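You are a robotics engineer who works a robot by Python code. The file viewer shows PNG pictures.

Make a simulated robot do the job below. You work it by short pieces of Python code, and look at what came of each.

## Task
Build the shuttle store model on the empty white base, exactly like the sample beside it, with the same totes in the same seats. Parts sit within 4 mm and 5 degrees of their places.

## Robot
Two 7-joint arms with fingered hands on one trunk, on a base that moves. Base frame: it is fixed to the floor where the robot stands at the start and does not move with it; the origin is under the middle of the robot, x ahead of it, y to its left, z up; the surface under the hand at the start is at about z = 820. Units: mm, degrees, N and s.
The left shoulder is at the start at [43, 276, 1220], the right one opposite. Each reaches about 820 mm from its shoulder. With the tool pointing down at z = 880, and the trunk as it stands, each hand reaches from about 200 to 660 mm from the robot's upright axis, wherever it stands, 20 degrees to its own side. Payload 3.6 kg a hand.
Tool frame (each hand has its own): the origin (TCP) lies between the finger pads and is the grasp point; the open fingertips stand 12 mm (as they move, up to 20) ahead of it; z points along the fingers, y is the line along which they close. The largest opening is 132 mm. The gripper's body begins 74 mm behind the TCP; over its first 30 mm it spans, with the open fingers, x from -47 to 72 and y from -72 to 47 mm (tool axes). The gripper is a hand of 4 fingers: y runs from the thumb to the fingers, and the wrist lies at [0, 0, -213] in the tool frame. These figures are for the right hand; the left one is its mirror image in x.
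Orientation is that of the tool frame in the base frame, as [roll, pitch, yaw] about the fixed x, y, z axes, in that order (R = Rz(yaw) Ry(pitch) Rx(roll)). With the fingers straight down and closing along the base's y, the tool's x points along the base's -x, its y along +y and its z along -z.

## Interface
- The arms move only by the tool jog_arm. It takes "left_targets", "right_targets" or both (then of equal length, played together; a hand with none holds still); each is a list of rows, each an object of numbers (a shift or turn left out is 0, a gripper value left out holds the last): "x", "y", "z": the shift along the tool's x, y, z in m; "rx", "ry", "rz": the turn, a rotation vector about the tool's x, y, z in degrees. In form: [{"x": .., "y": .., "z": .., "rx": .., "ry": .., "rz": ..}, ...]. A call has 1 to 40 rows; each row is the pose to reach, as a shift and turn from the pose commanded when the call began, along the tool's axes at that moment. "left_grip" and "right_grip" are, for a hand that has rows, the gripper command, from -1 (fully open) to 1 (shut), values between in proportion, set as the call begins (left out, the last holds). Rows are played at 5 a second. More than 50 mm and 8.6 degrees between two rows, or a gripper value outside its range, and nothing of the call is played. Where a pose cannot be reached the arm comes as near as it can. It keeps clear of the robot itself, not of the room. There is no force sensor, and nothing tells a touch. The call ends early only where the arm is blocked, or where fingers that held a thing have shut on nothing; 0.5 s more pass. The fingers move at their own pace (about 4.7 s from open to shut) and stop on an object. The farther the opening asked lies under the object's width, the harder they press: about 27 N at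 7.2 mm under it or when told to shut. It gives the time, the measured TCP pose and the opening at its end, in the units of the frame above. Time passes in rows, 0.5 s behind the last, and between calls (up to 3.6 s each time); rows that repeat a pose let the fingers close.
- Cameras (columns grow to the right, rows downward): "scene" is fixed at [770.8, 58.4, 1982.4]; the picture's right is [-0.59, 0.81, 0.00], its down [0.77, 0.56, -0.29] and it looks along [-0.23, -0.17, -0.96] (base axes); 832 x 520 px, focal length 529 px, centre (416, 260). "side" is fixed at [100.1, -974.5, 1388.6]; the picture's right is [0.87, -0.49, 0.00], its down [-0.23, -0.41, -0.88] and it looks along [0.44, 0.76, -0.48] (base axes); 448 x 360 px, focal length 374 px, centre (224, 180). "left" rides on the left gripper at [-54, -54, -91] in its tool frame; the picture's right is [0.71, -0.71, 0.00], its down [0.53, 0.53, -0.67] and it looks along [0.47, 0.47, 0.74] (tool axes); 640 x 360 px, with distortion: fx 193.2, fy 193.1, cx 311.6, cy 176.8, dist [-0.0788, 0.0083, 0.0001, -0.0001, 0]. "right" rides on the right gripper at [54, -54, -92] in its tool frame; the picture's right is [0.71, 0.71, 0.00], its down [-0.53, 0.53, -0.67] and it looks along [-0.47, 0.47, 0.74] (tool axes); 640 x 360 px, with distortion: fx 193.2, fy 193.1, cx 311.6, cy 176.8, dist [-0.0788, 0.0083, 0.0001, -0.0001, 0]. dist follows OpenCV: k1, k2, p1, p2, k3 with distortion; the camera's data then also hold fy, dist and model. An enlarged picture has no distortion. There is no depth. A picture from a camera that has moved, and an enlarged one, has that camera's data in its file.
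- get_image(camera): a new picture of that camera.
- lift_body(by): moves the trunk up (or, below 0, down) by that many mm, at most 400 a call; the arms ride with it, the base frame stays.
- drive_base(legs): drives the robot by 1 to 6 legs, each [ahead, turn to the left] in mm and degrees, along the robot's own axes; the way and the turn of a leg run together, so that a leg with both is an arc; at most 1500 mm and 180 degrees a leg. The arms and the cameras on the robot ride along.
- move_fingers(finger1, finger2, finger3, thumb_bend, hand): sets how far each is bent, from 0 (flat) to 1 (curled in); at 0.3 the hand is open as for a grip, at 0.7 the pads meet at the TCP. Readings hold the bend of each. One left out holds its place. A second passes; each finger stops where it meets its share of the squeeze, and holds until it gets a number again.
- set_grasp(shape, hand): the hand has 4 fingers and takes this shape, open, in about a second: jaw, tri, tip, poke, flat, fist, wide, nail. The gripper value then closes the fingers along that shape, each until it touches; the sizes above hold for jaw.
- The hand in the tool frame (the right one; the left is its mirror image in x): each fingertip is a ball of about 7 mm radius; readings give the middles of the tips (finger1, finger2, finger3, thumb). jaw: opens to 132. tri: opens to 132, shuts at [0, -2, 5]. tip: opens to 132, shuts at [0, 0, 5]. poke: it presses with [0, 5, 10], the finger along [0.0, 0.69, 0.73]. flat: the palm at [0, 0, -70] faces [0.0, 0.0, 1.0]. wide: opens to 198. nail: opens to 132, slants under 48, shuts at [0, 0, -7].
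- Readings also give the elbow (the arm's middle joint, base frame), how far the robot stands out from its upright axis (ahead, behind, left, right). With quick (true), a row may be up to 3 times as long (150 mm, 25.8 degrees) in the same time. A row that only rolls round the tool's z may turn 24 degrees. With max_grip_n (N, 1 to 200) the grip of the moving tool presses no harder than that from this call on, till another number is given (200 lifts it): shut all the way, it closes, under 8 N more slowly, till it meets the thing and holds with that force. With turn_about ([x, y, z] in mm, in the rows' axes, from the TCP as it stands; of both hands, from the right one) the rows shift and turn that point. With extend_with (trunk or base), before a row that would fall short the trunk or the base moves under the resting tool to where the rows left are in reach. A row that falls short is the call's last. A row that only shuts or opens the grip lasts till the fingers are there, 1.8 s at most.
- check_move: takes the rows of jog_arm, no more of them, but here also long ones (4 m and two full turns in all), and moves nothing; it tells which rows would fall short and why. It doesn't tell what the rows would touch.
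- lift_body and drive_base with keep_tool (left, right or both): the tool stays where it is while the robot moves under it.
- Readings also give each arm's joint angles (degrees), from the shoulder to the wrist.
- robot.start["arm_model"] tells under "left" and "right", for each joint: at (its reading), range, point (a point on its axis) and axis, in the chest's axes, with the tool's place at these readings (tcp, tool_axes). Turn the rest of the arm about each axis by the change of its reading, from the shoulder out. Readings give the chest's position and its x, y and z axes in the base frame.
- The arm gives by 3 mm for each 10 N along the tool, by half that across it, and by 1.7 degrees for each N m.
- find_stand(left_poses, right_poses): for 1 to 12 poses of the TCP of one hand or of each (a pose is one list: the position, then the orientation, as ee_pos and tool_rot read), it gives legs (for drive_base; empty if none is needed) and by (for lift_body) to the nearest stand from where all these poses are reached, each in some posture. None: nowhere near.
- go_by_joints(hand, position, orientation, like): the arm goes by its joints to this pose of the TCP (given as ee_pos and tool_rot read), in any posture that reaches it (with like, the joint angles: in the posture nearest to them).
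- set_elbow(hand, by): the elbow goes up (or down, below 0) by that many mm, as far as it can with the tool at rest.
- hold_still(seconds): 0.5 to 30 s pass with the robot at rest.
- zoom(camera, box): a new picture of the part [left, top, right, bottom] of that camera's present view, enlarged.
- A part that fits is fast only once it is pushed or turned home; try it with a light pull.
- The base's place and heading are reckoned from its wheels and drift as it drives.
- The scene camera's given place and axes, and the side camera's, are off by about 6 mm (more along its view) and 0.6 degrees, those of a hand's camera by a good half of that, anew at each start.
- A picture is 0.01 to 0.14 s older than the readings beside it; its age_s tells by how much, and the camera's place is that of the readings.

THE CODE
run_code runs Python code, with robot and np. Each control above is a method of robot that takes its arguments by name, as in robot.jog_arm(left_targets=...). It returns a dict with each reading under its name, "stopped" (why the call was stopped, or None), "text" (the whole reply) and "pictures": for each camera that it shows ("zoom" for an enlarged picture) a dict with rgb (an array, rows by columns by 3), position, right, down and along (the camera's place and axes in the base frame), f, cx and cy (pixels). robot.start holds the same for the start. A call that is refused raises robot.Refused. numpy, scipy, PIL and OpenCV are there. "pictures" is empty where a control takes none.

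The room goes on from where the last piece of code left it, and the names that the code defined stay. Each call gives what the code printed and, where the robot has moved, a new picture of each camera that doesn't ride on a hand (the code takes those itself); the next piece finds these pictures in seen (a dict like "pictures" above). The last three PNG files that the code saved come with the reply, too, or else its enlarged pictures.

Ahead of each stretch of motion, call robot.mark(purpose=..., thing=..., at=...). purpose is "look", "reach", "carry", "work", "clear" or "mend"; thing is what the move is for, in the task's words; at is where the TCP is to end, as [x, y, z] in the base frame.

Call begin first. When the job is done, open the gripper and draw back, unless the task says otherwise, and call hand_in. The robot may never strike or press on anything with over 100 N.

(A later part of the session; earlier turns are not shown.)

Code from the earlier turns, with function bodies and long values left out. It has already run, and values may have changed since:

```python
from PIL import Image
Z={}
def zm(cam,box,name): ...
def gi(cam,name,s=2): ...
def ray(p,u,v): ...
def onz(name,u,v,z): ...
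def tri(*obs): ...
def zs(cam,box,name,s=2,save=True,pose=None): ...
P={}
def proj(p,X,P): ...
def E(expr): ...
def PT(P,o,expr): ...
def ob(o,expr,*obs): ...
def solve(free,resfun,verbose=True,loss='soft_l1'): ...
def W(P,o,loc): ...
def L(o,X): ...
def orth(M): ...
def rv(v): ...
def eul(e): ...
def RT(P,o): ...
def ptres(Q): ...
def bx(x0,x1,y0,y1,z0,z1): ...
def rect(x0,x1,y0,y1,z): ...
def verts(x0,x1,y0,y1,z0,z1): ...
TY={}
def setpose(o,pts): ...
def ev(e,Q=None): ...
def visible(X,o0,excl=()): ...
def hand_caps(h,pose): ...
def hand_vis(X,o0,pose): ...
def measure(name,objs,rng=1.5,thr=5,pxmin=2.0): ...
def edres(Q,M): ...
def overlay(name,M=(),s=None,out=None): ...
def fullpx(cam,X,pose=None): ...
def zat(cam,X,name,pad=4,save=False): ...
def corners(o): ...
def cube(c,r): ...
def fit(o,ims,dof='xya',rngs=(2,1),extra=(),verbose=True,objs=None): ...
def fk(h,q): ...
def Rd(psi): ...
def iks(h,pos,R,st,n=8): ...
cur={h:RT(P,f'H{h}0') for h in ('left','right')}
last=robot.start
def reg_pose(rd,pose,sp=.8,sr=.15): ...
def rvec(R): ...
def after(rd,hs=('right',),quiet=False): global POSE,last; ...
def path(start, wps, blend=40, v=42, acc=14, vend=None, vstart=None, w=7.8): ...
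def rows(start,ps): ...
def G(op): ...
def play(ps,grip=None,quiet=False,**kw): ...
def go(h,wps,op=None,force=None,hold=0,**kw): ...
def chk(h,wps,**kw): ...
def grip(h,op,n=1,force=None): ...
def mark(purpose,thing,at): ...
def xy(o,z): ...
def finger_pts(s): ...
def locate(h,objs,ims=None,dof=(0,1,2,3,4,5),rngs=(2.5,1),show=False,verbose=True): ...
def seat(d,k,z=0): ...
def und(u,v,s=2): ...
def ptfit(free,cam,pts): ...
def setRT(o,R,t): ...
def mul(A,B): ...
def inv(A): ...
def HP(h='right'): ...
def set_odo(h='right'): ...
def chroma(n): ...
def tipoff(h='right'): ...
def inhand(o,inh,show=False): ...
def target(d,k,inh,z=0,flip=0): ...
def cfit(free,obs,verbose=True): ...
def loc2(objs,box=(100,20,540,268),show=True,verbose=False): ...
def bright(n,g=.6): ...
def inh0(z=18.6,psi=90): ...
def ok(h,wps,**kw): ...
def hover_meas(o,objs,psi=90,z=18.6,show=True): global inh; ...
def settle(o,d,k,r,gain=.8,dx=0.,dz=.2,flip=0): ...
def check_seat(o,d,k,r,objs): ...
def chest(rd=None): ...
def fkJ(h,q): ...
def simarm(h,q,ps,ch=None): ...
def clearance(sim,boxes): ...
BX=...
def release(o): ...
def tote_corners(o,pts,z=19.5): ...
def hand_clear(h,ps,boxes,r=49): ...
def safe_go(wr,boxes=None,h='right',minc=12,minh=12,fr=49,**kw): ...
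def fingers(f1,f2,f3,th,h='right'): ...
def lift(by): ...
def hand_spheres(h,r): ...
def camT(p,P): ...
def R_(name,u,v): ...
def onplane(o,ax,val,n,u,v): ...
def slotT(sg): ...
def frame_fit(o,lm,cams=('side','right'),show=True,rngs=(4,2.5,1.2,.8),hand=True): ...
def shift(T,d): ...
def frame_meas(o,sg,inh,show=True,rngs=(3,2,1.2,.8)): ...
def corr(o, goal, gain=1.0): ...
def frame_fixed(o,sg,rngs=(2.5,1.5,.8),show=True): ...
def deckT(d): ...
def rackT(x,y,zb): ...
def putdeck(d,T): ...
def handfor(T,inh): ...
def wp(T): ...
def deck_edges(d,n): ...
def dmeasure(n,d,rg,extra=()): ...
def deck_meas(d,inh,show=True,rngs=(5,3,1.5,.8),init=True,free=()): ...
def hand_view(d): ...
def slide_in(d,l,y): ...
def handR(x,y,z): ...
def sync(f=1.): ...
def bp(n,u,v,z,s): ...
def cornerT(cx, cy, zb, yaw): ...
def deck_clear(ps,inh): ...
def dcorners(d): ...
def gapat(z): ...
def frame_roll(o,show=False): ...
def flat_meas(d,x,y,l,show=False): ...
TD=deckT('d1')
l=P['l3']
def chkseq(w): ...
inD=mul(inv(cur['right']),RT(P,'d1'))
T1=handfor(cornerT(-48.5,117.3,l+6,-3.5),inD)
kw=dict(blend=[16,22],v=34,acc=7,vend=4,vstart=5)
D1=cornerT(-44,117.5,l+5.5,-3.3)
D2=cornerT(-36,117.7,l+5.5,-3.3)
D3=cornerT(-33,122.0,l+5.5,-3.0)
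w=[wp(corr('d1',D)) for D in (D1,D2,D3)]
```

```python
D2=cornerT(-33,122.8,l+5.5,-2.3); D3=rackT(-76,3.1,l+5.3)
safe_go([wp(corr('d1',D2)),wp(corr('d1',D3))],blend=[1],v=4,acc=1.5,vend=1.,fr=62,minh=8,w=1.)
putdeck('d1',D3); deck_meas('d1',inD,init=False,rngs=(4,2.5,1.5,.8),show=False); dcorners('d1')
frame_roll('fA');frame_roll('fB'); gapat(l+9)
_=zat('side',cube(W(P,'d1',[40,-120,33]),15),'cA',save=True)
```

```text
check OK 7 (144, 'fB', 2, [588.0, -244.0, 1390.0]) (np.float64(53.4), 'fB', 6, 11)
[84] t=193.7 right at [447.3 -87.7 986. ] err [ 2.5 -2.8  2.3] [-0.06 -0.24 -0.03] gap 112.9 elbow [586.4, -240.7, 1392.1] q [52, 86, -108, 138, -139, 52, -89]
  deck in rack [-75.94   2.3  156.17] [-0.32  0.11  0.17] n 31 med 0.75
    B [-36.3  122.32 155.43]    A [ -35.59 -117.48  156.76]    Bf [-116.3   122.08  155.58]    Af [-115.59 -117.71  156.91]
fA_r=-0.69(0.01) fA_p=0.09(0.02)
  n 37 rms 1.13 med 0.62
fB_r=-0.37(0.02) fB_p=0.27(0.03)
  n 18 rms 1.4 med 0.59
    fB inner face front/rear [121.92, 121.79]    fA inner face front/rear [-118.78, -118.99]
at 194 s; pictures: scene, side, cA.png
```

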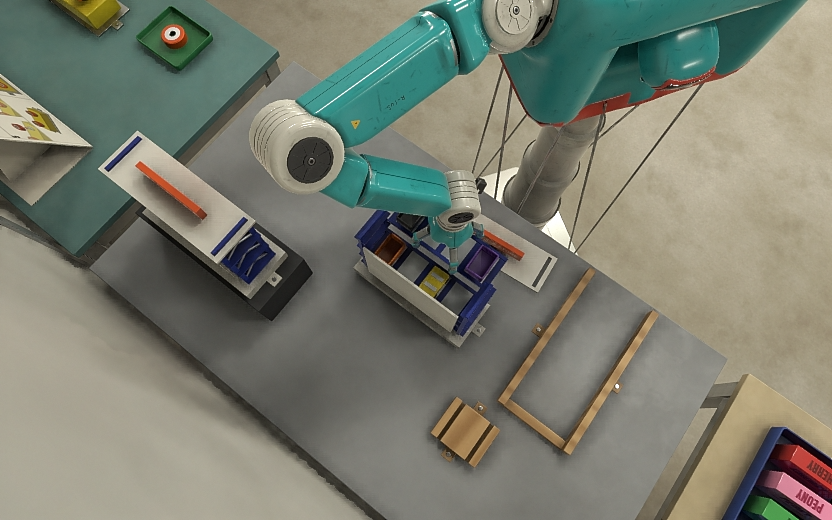

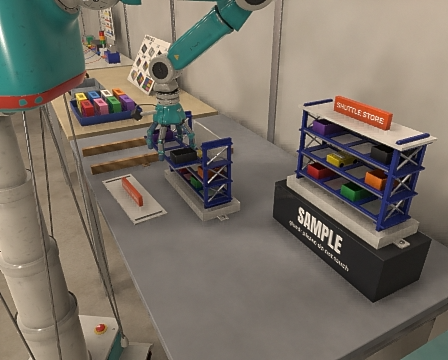

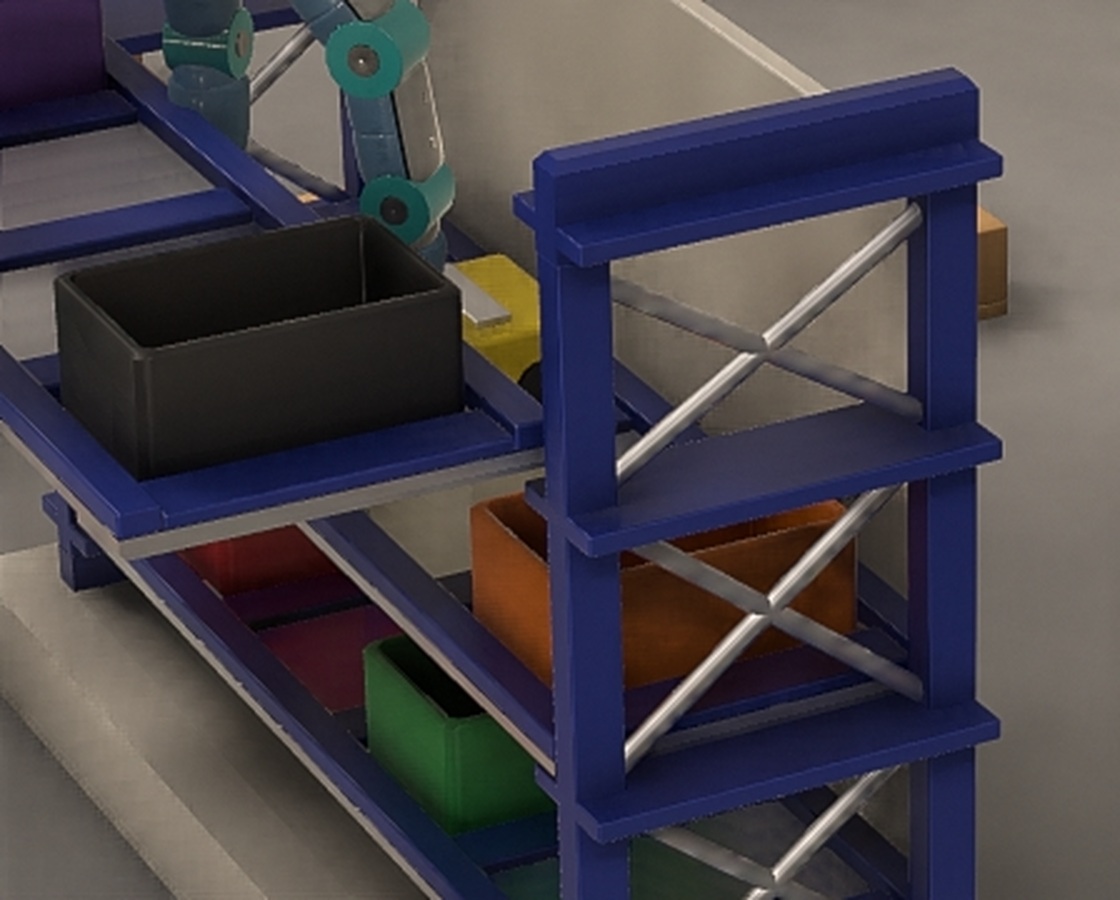

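```python
D1=rackT(-66,0.1,l+4);D2=rackT(-21,0.,l+3);D3=rackT(-21,0.,l+.1)
safe_go([wp(corr('d1',D)) for D in (D1,D2,D3)],blend=[4,4],v=13,acc=4,fr=62,minh=3)
putdeck('d1',D3); deck_meas('d1',inD,init=False,rngs=(4,2.5,1.5,.8),show=True); dcorners('d1')
P.update(fA_r=-.15,fB_r=.15)
frame_roll('fA');frame_roll('fB'); gapat(l+4)
hand_view('d1')
```

```text
check OK 8 (140, 'fA', 7, [584.0, -257.0, 1412.0]) (np.float64(5.1), 'wall', 7, 15)
[85] t=195.8 right at [502.2 -89.6 979.9] err [ 2.5 -1.   0.9] [ 0.26 -0.21  0.14] gap 112.6 elbow [581.7, -253.2, 1415.9] q [54, 90, -109, 130, -130, 44, -102]
  deck in rack [-20.96   0.63 151.91] [ 0.26 -0.03 -0.21] n 31 med 1.4
    B [ 19.49 120.38 152.47]    A [  18.6  -119.42  151.38]    Bf [-60.51 120.67 152.43]    Af [ -61.4  -119.12  151.34]
fA_r=-0.06(0.01) fA_p=0.14(0.02)
  n 32 rms 0.93 med 0.59
fB_r=0.32(0.01) fB_p=0.23(0.02)
  n 23 rms 0.58 med 0.41
    fB inner face front/rear [120.02, 119.89]    fA inner face front/rear [-120.54, -120.75]
  hand vs cmd [-0.6   0.26  1.57] [ 0.42  0.09 -0.12] deck in hand [-0.7  0.1 38.5]
at 196 s; pictures: scene, side, d1side-1_85_o.png, d1scene1_85_o.png, q85_o.png
```

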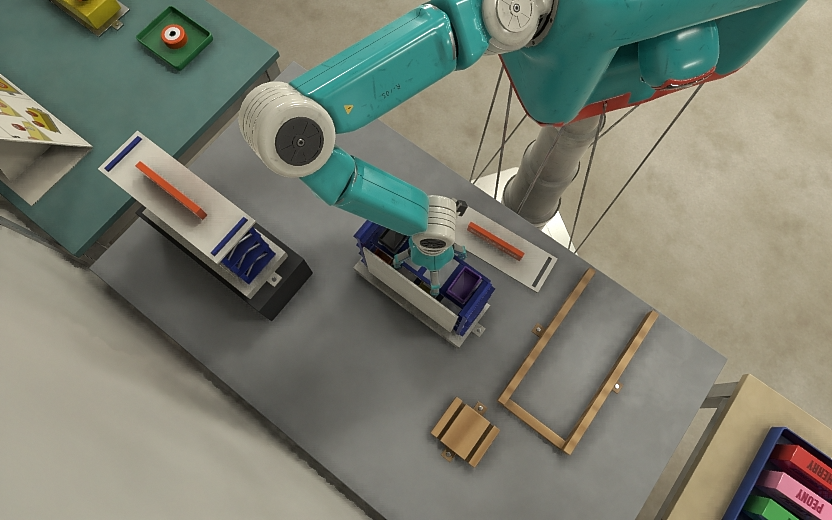

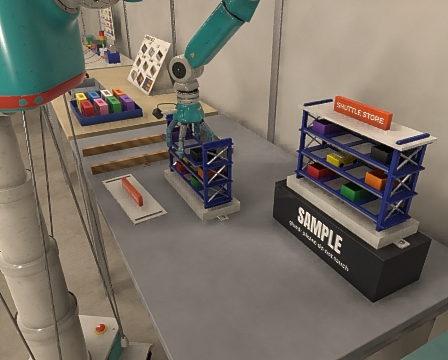

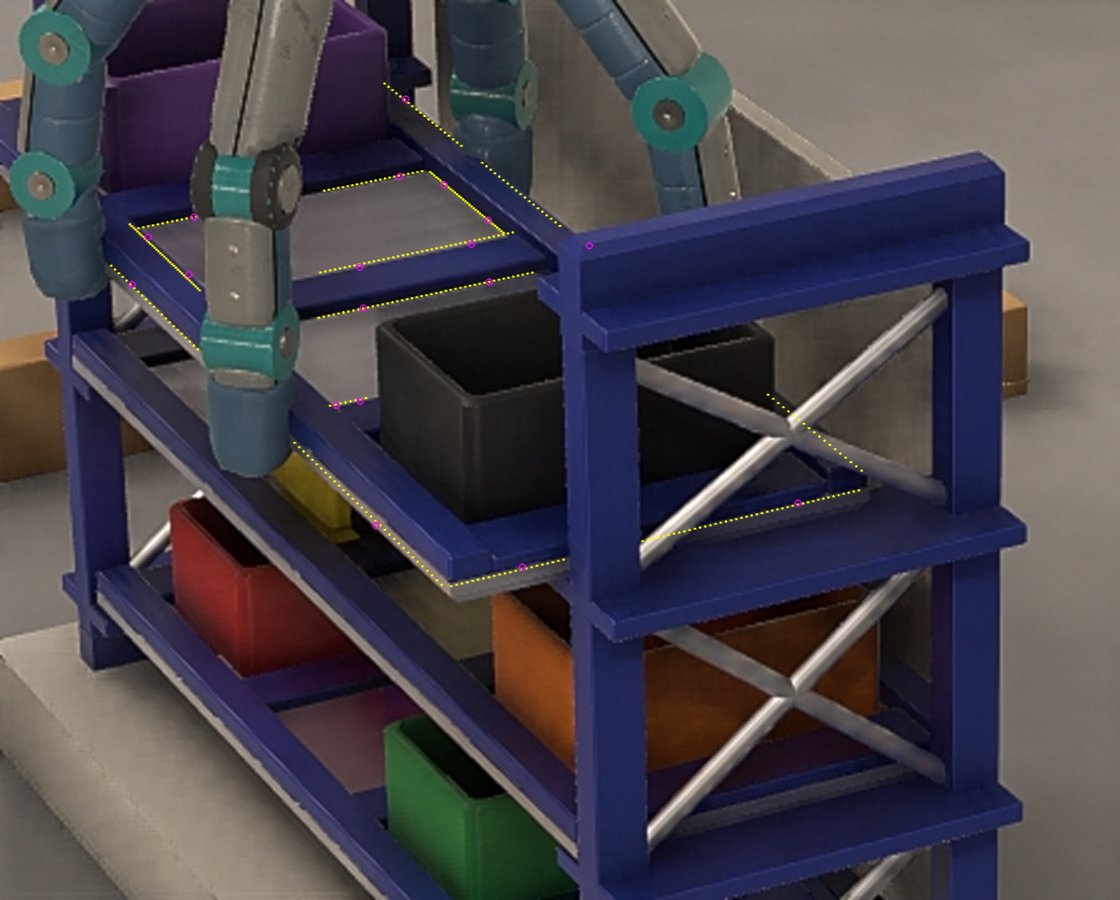

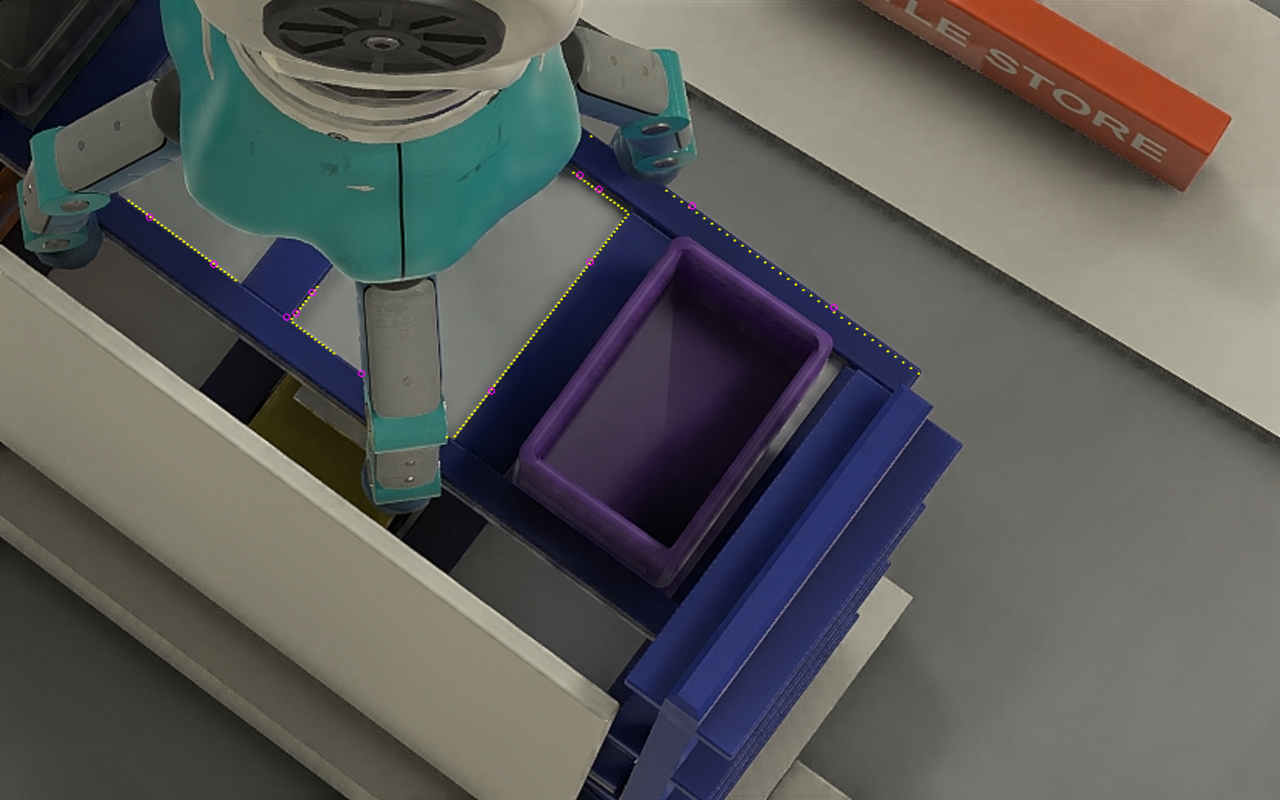

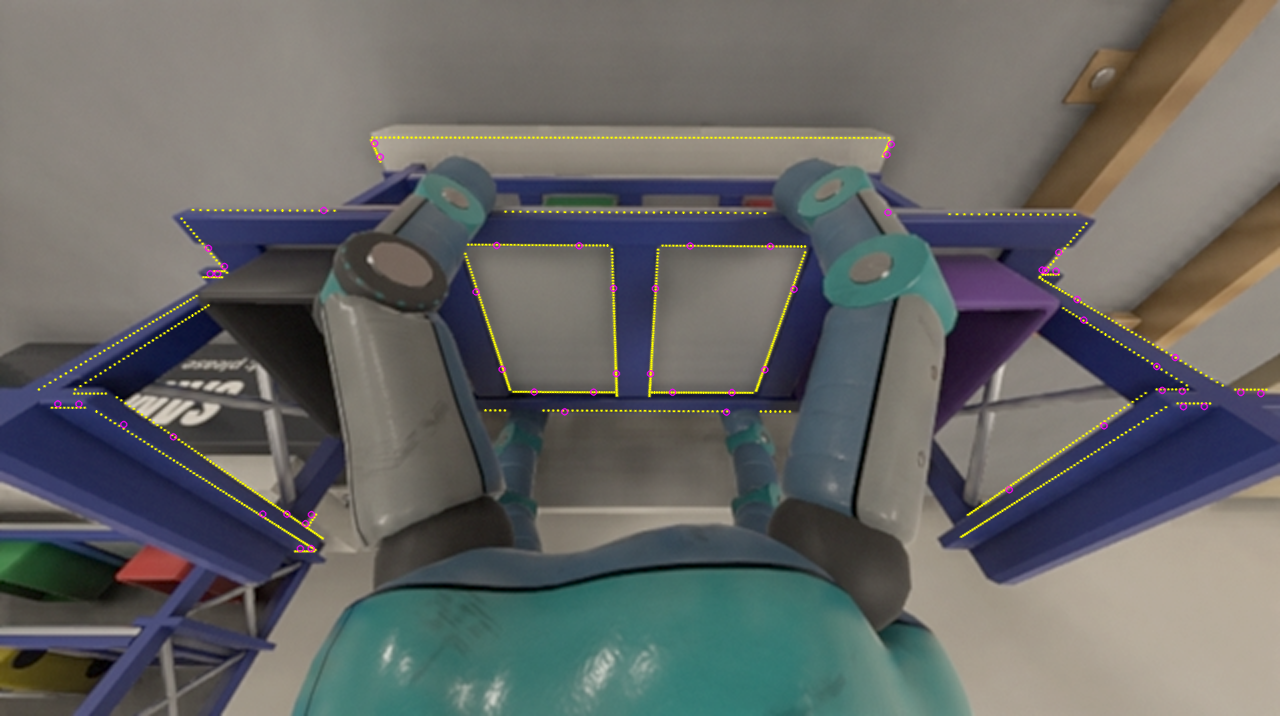

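```python
for sg,n in ((1,'hB'),(-1,'hA')):
    zat('right',cube(W(P,'d1',[-19,sg*120,35]),3),n); Z[n]['rgb']=(255*(Z[n]['rgb']/255.)**.55).astype('uint8'); Image.fromarray(Z[n]['rgb']).resize((1280,720),Image.LANCZOS).save(n+'.png')
keep={k:P[k] for k in P if k.startswith('d1_')}
e=flat_meas('d1',-21,0.2,l+.2); dcorners('d1')
```

```text
d1 flat in rack [-20.69   0.64 151.65] [ 0.   0.  -0.3] n 30 med 1.4
    B [ 19.93 120.33 151.65]    A [  18.68 -119.47  151.65]    Bf [-60.07 120.74 151.65]    Af [ -61.32 -119.05  151.65]
at 196 s; pictures: hB.png, hA.png
```

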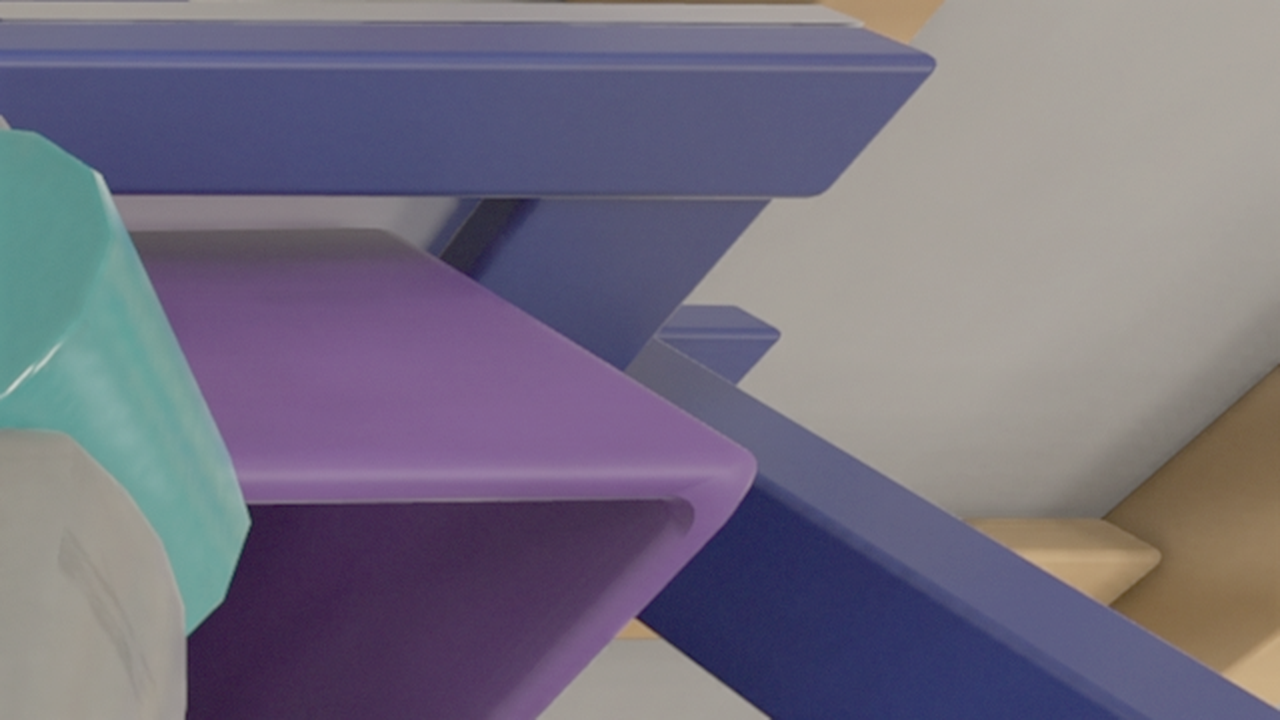

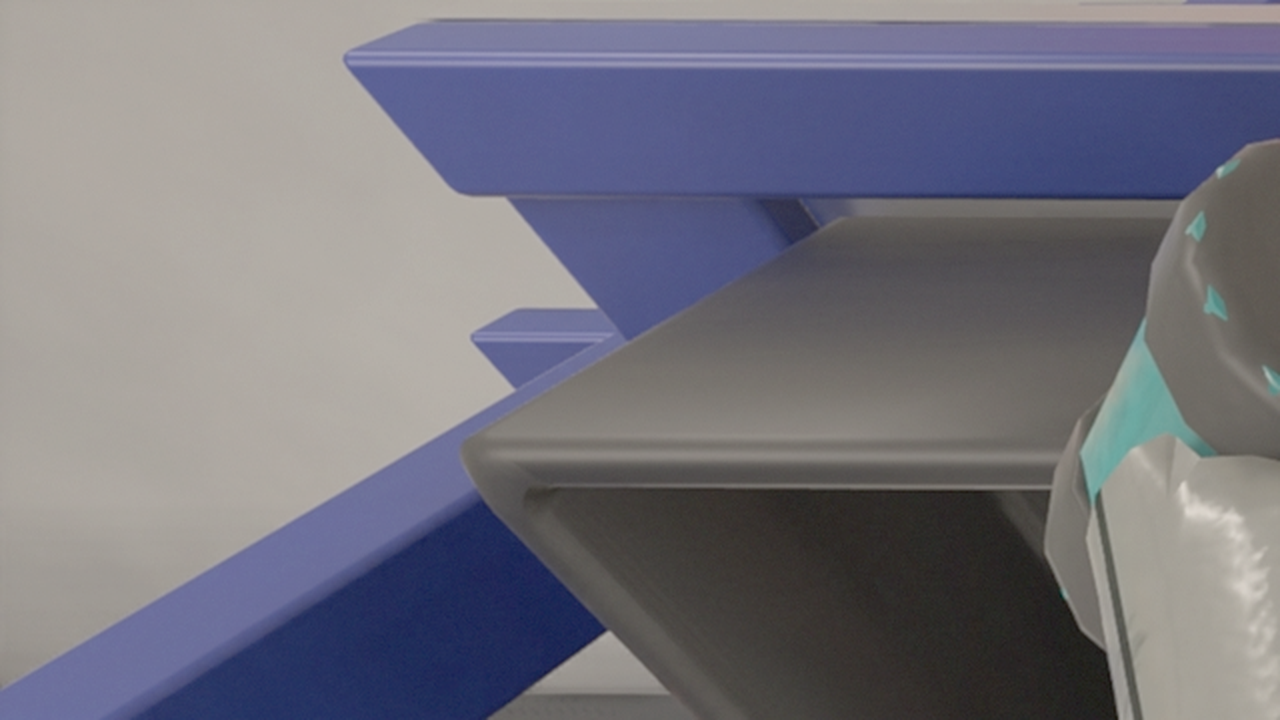

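```python
sync(.9)
x0=L('base',cur['right'][1])-[P['sX'],0,0]; print(x0)
def tipR(x,y,z,tilt=9,yaw=0):
    # hand pose with the midpoint of the two rear fingertips at rack (x,y,z)
    Rb=RT(P,'base')[0]; R=Rb@rv(np.array([0,0,yaw],float))@rv(np.array([0,tilt,0.]))@Rb.T@Rd(P['base_a']+315)
    m=np.array([-35.3,35.3,5.6]); return (W(P,'base',[P['sX']+x,y,z])-R@m,R)
print(L('base',handR(0,0,0)[0]+handR(0,0,0)[1]@[-35.3,35.3,5.6]))
w=[handR(x0[0],x0[1],l+32),tipR(-73,0,l+23,9,-.5),tipR(-73,0,l+3,9,-.5),tipR(-61,0,l+3,9,-.5)]
kw=dict(blend=[7,6,2],v=22,acc=9,vend=2.2)
print(ok('right',w,**kw))
ps=path(cur['right'],w,**kw); print(np.array([(L('base',p[1]+p[0]@[-35.3,35.3,5.6])-[P['sX'],0,l])[[0,2]] for p in ps]).round(1).tolist())
print(hand_clear('right',ps,BX,71))
```

```text
[-21.08   1.01 160.25]
[47.44 -0.   -5.6 ]
OK 13
[[28.8, 7.6], [28.6, 21.6], [9.7, 25.7], [-11.3, 25.0], [-30.2, 24.4], [-46.9, 23.8], [-61.4, 23.4], [-72.6, 19.8], [-73.0, 9.9], [-71.4, 3.0], [-65.7, 3.0], [-62.3, 3.0], [-61.0, 3.0]]
(np.float64(3.1), 'wall', 0, 15)
at 196 s; pictures: scene, side
```

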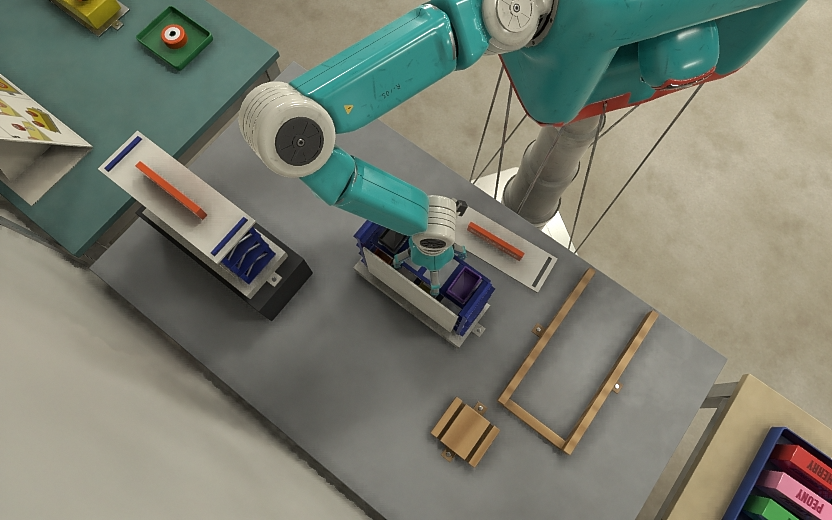

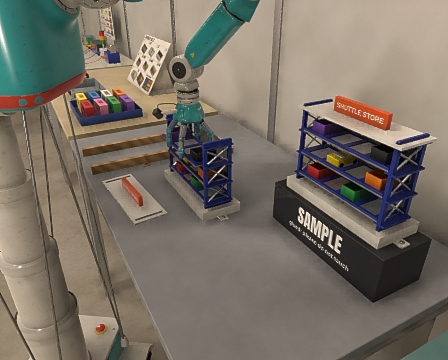

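```python
mark('clear','top deck',w[1][0])
grip('right',128)
mark('work','top deck: push it home',tipR(-46.3,0,l+3,9,-.5)[0])
safe_go(w,fr=71,minh=2,**kw)
print(last['right_fingertips'])
e=flat_meas('d1',-13.5,0.3,l,True); dcorners('d1')
frame_roll('fA');frame_roll('fB'); gapat(l+4)
```

```text
[86] t=197.3 right at [502.3 -89.1 979.9] err [ 3.2 -0.7 -0.5] [-0.11 -0.15  0.24] gap 127.7 elbow [581.7, -253.2, 1415.9] q [54, 90, -108, 130, -130, 44, -102]
   tips [[71.2, 0.1, 5.3], [0.0, 72.1, 5.6], [-70.7, 0.7, 6.7], [-0.3, -69.4, 5.3]] [0.31, 0.31, 0.31, 0.32]
  check OK 13 (144, 'fB', 0, [583.0, -261.0, 1416.0]) (np.float64(3.1), 'wall', 0, 15)
[87] t=200.3 right at [411.6 -88.9 989.7] err [ 0.8 -2.2  1.7] [-0.12 -0.24 -0.33] gap 127.7 elbow [585.9, -242.4, 1394.0] q [51, 86, -108, 139, -133, 46, -92]
[[71.2, 0.1, 5.3], [0.0, 72.1, 5.6], [-70.7, 0.7, 6.7], [0.6, -71.3, 4.5]]
   d1 flat in rack [-13.63   0.37 151.45] [ 0.    0.   -0.95] n 37 med 1.47
    B [ 28.37 119.59 151.45]    A [  24.37 -120.18  151.45]    Bf [-51.62 120.92 151.45]    Af [ -55.62 -118.85  151.45]
fA_r=-0.24(0.01) fA_p=0.10(0.02)
  n 35 rms 1.53 med 0.68
fB_r=0.19(0.02) fB_p=0.26(0.02)
  n 20 rms 0.92 med 0.36
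    fB inner face front/rear [120.38, 120.25]    fA inner face front/rear [-120.06, -120.26]
at 200 s; pictures: scene, side, d1side-1_87_o.png, d1scene1_87_o.png
```

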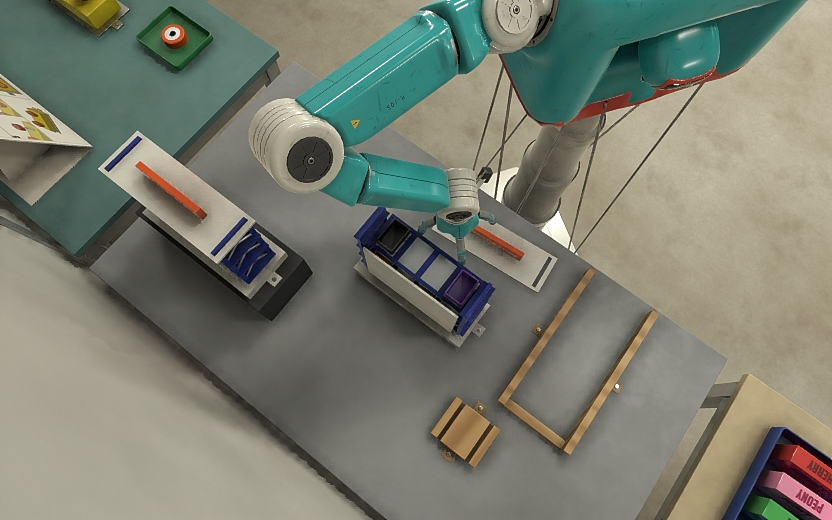

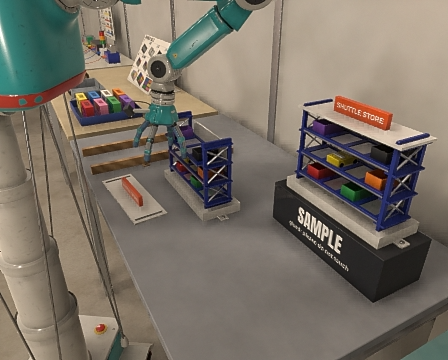

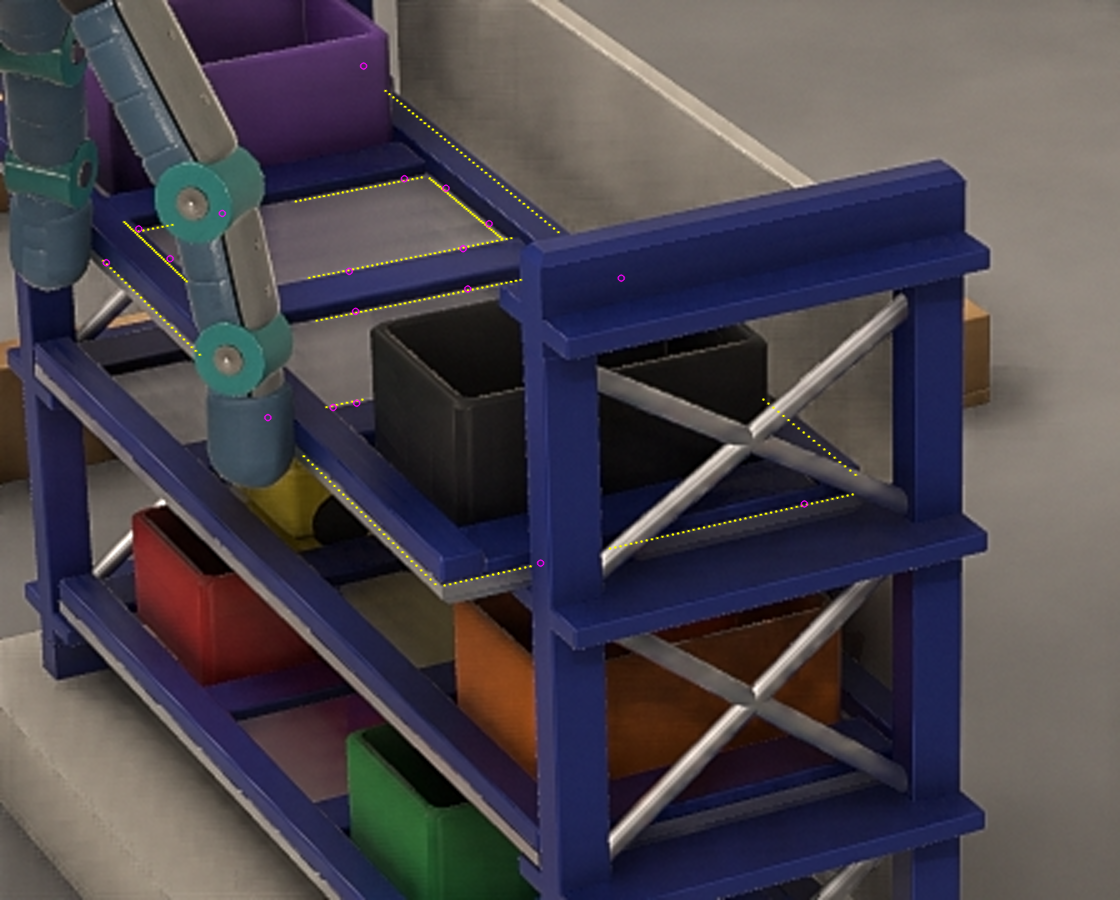

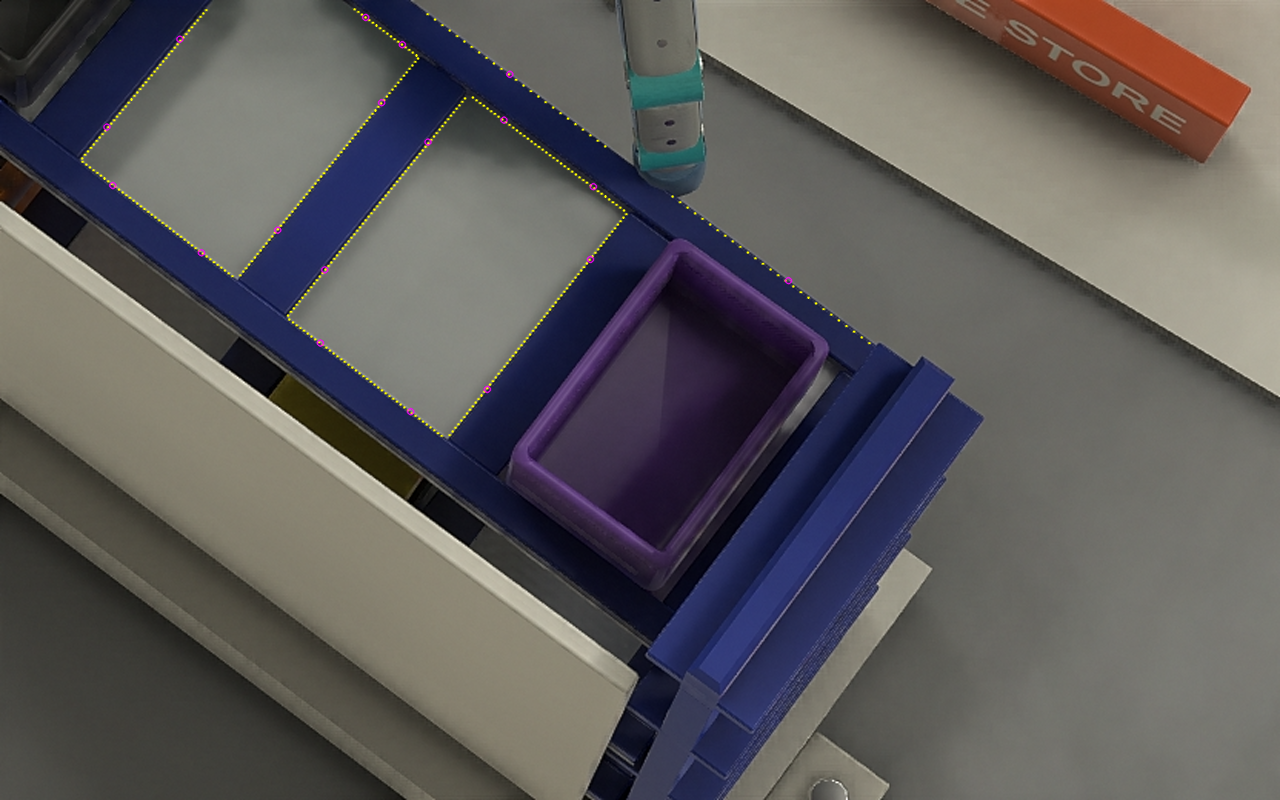

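```python
go('right',[tipR(-58.5,0.1,l+3,9,-.3),tipR(-56.3,0.3,l+3,9,.2),tipR(-54.5,0.3,l+3,9,.25)],blend=[.5,.5],v=2,acc=2,vend=1.5)
e=flat_meas('d1',-7,0.6,l,False); dcorners('d1')
frame_roll('fA');frame_roll('fB'); gapat(l+4)
_=zat('side',cube(W(P,'d1',[10,-120,33]),15),'cA',save=True)
```

```text
[88] t=201.4 right at [417.8 -87.8 987.8] err [ 0.5 -0.6 -0.2] [-0.41 -0.37  0.13] gap 127.5 elbow [588.0, -241.4, 1397.3] q [52, 87, -109, 138, -131, 46, -94]
   d1 flat in rack [ -7.52   1.67 151.45] [0.   0.   0.07] n 37 med 1.37
    B [ 32.33 121.62 151.45]    A [  32.62 -118.18  151.45]    Bf [-47.67 121.52 151.45]    Af [ -47.38 -118.28  151.45]
fA_r=-0.63(0.01) fA_p=0.10(0.02)
  n 35 rms 1.15 med 0.59
fB_r=-0.13(0.02) fB_p=0.27(0.02)
  n 18 rms 0.49 med 0.3
    fB inner face front/rear [121.26, 121.13]    fA inner face front/rear [-119.02, -119.22]
at 201 s; pictures: scene, side, cA.png
```

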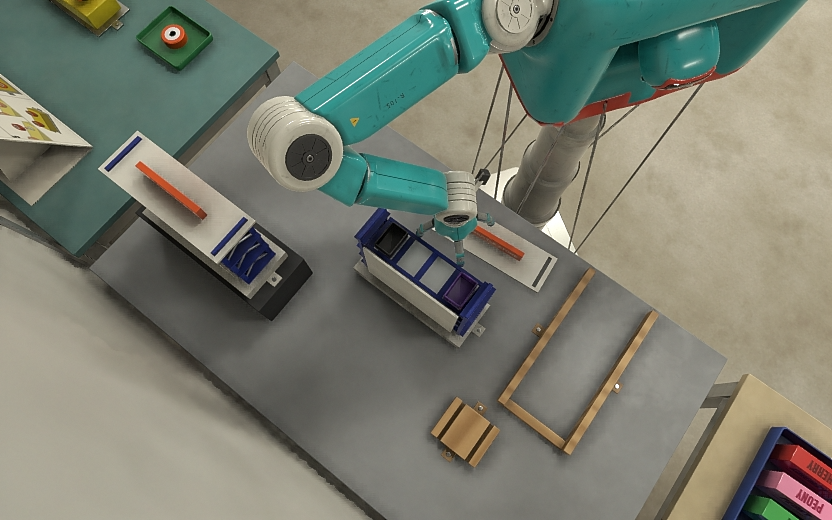

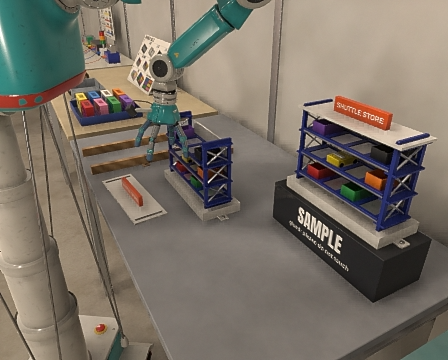

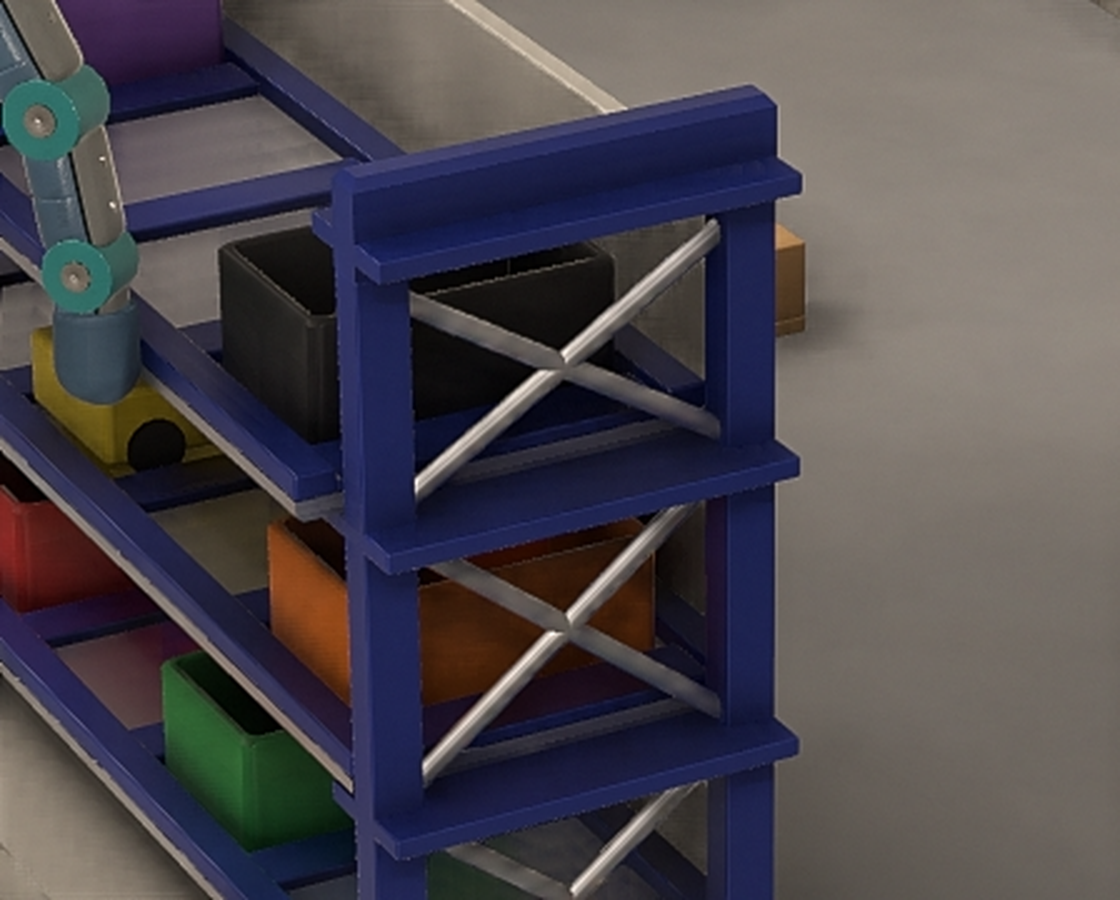

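```python
go('right',[tipR(-46.6,-1.2,l+3,9,.15)],v=4,acc=2,vend=1.5)
e=flat_meas('d1',0.3,0.2,l,True); dcorners('d1')
P.update(fA_r=-.2,fB_r=.2)
frame_roll('fA');frame_roll('fB'); gapat(l+4); gapat(214)
print(TY['roof'])
```

```text
[89] t=202.8 right at [427.8 -90.9 988. ] err [ 2.6 -2.   0. ] [-0.41 -0.37  0.23] gap 127.5 elbow [583.3, -245.1, 1402.5] q [52, 88, -109, 137, -130, 44, -97]
   d1 flat in rack [  0.73   0.01 151.45] [0.   0.   0.02] n 38 med 1.27
    B [ 40.68 119.93 151.45]    A [  40.78 -119.87  151.45]    Bf [-39.32 119.9  151.45]    Af [ -39.22 -119.9   151.45]
fA_r=-0.06(0.01) fA_p=0.12(0.02)
  n 33 rms 0.96 med 0.55
fB_r=0.43(0.02) fB_p=0.28(0.02)
  n 22 rms 0.62 med 0.35
    fB inner face front/rear [119.72, 119.59]    fA inner face front/rear [-120.55, -120.75]
    fB inner face front/rear [119.28, 119.15]    fA inner face front/rear [-120.49, -120.69]
{'b': [('-rW', 'rW', '-rL', 'rL', '0', 'rH'), ('-gW', 'gW', '-gL', 'gL', 'rH', 'gH')], 'e': [('-rW,-rL,rH', 'rW,-rL,rH'), ('rW,-rL,rH', 'rW,rL,rH'), ('rW,rL,rH', '-rW,rL,rH'), ('-rW,rL,rH', '-rW,-rL,rH'), ('-rW,-rL,0', 'rW,-rL,0'), ('rW,-rL,0', 'rW,rL,0'), ('rW,rL,0', '-rW,rL,0'), ('-rW,rL,0', '-rW,-rL,0'), ('-rsL,sY-rsW,rH', 'rsL,sY-rsW,rH'), ('rsL,sY-rsW,rH', 'rsL,sY+rsW,rH'), ('rsL,sY+rsW,rH', '-rsL,sY+rsW,rH'), ('-rsL,sY+rsW,rH', '-rsL,sY-rsW,rH'), ('-rsL,-sY-rsW,rH', 'rsL,-sY-rsW,rH'), ('rsL,-sY-rsW,rH', 'rsL,-sY+rsW,rH'), ('rsL,-sY+rsW,rH', '-rsL,-sY+rsW,rH'), ('-rsL,-sY+rsW,rH', '-rsL,-sY-rsW,rH'), ('-gW,-gL,gH', 'gW,-gL,gH'), ('gW,-gL,gH', 'gW,gL,gH'), ('gW,gL,gH', '-gW,gL,gH'), ('-gW,gL,gH', '-gW,-gL,gH'), ('-gW,-gL,rH', 'gW,-gL,rH'), ('gW,-gL,rH', 'gW,gL,rH'), ('gW,gL,rH', '-gW,gL,rH'), ('-gW,gL,rH', '-gW,-gL,rH')]}
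at 203 s; pictures: scene, side, d1side-1_89_o.png, d1scene1_89_o.png
```

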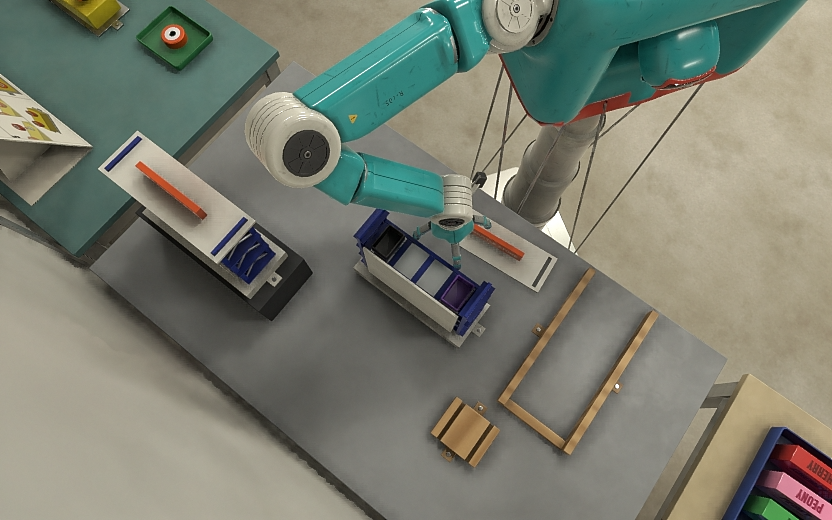

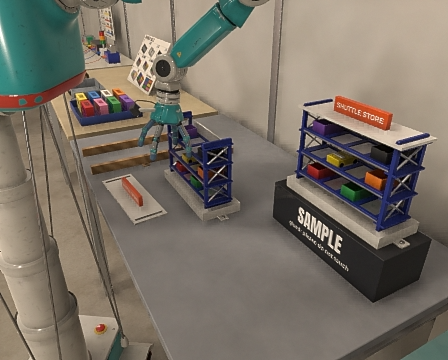

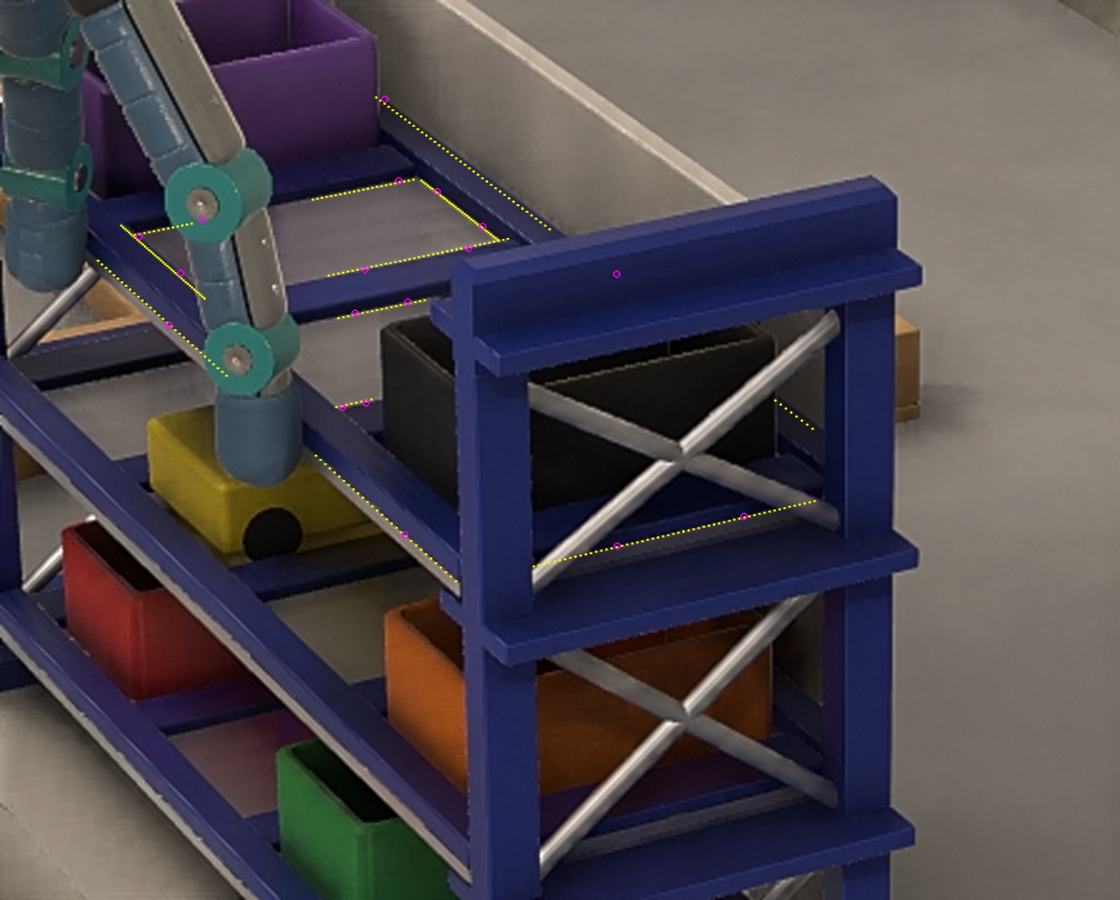

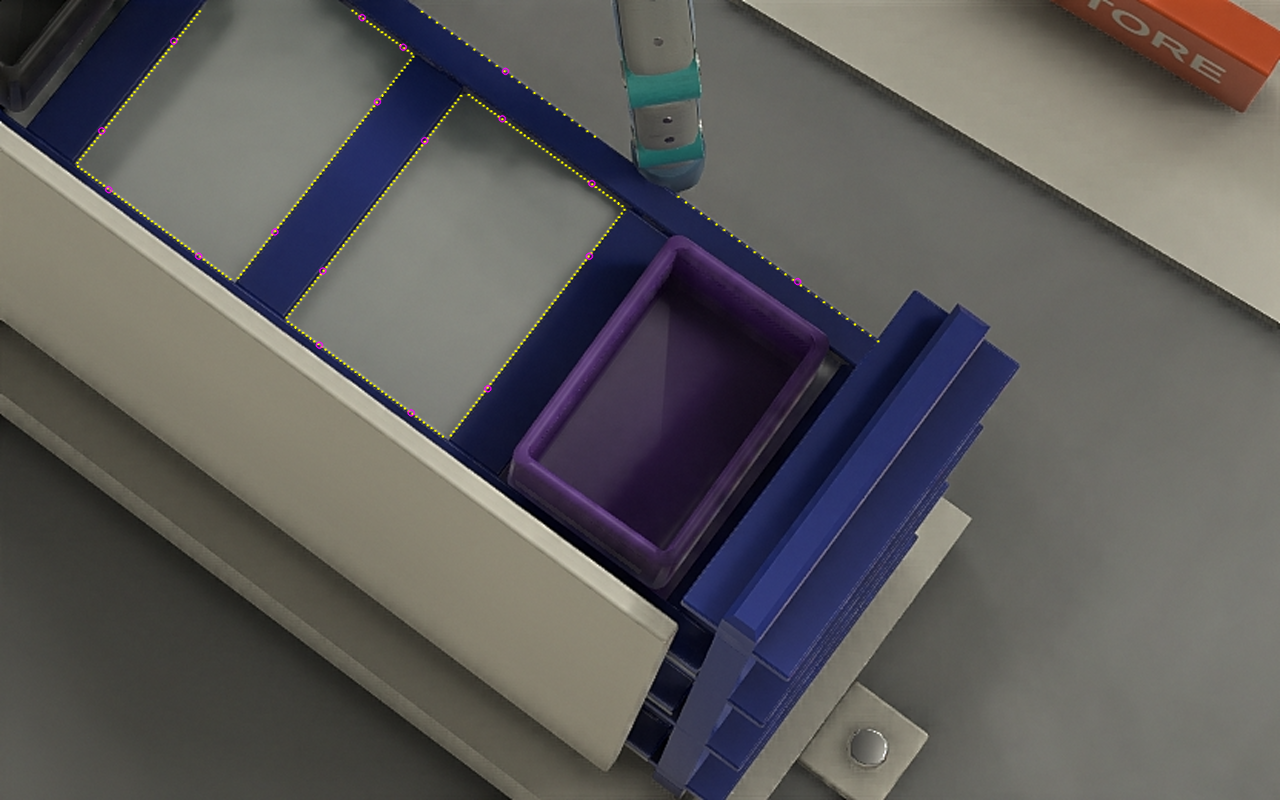

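```python
for cam in ('side','scene'): zat(cam,corners('roof'),'rf'+cam,pad=4)
M=fit('roof',['rfside','rfscene'],dof='xya',rngs=(2,1)); overlay('rfside',M); overlay('rfscene',M)
TR=(Rd(P['roof_a']+315),xy('roof',P['zt']+34))
inR=mul(inv(TR),RT(P,'roof'))
def roofT(x,y,z): return (RT(P,'base')[0],W(P,'base',[P['sX']+x,y,z]))
w=[tipR(-66,2,l+0,8,.15),(TR[1]+[0,0,50],TR[0]),(TR[1]+[0,0,0],TR[0])]
kw=dict(blend=[10,25],v=30,acc=9,vend=5)
print(ok('right',w,**kw))
for via in [[(-108,105,232),(-30,55,234)],[(-108,120,232),(-30,65,234)],[(-108,135,232),(-30,75,234)],[(-108,150,232),(-30,85,234)]]:
    w2=[(TR[1]+[0,0,30],TR[0])]+[wp(handfor(roofT(*v),inR)) for v in via]+[wp(handfor(roofT(0,0,226),inR))]
    ps=path(TR,w2,blend=[15,12,40],v=34,acc=7,vend=4)
    print(len(ps),via,chkseq(w+[wp(p) for p in ps]+[wp(handfor(roofT(0,0,204),inR)),wp(handfor(roofT(0,0,240),inR))]))
```

```text
roof_x=338.03(0.03) roof_y=-15.69(0.04) roof_a=3.28(0.03)
  n 29 rms 1.06 med 0.53
OK 11
19 [(-108, 105, 232), (-30, 55, 234)] OK
19 [(-108, 120, 232), (-30, 65, 234)] OK
20 [(-108, 135, 232), (-30, 75, 234)] OK
20 [(-108, 150, 232), (-30, 85, 234)] OK
at 203 s; pictures: scene, side, rfside_o.png, rfscene_o.png
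```

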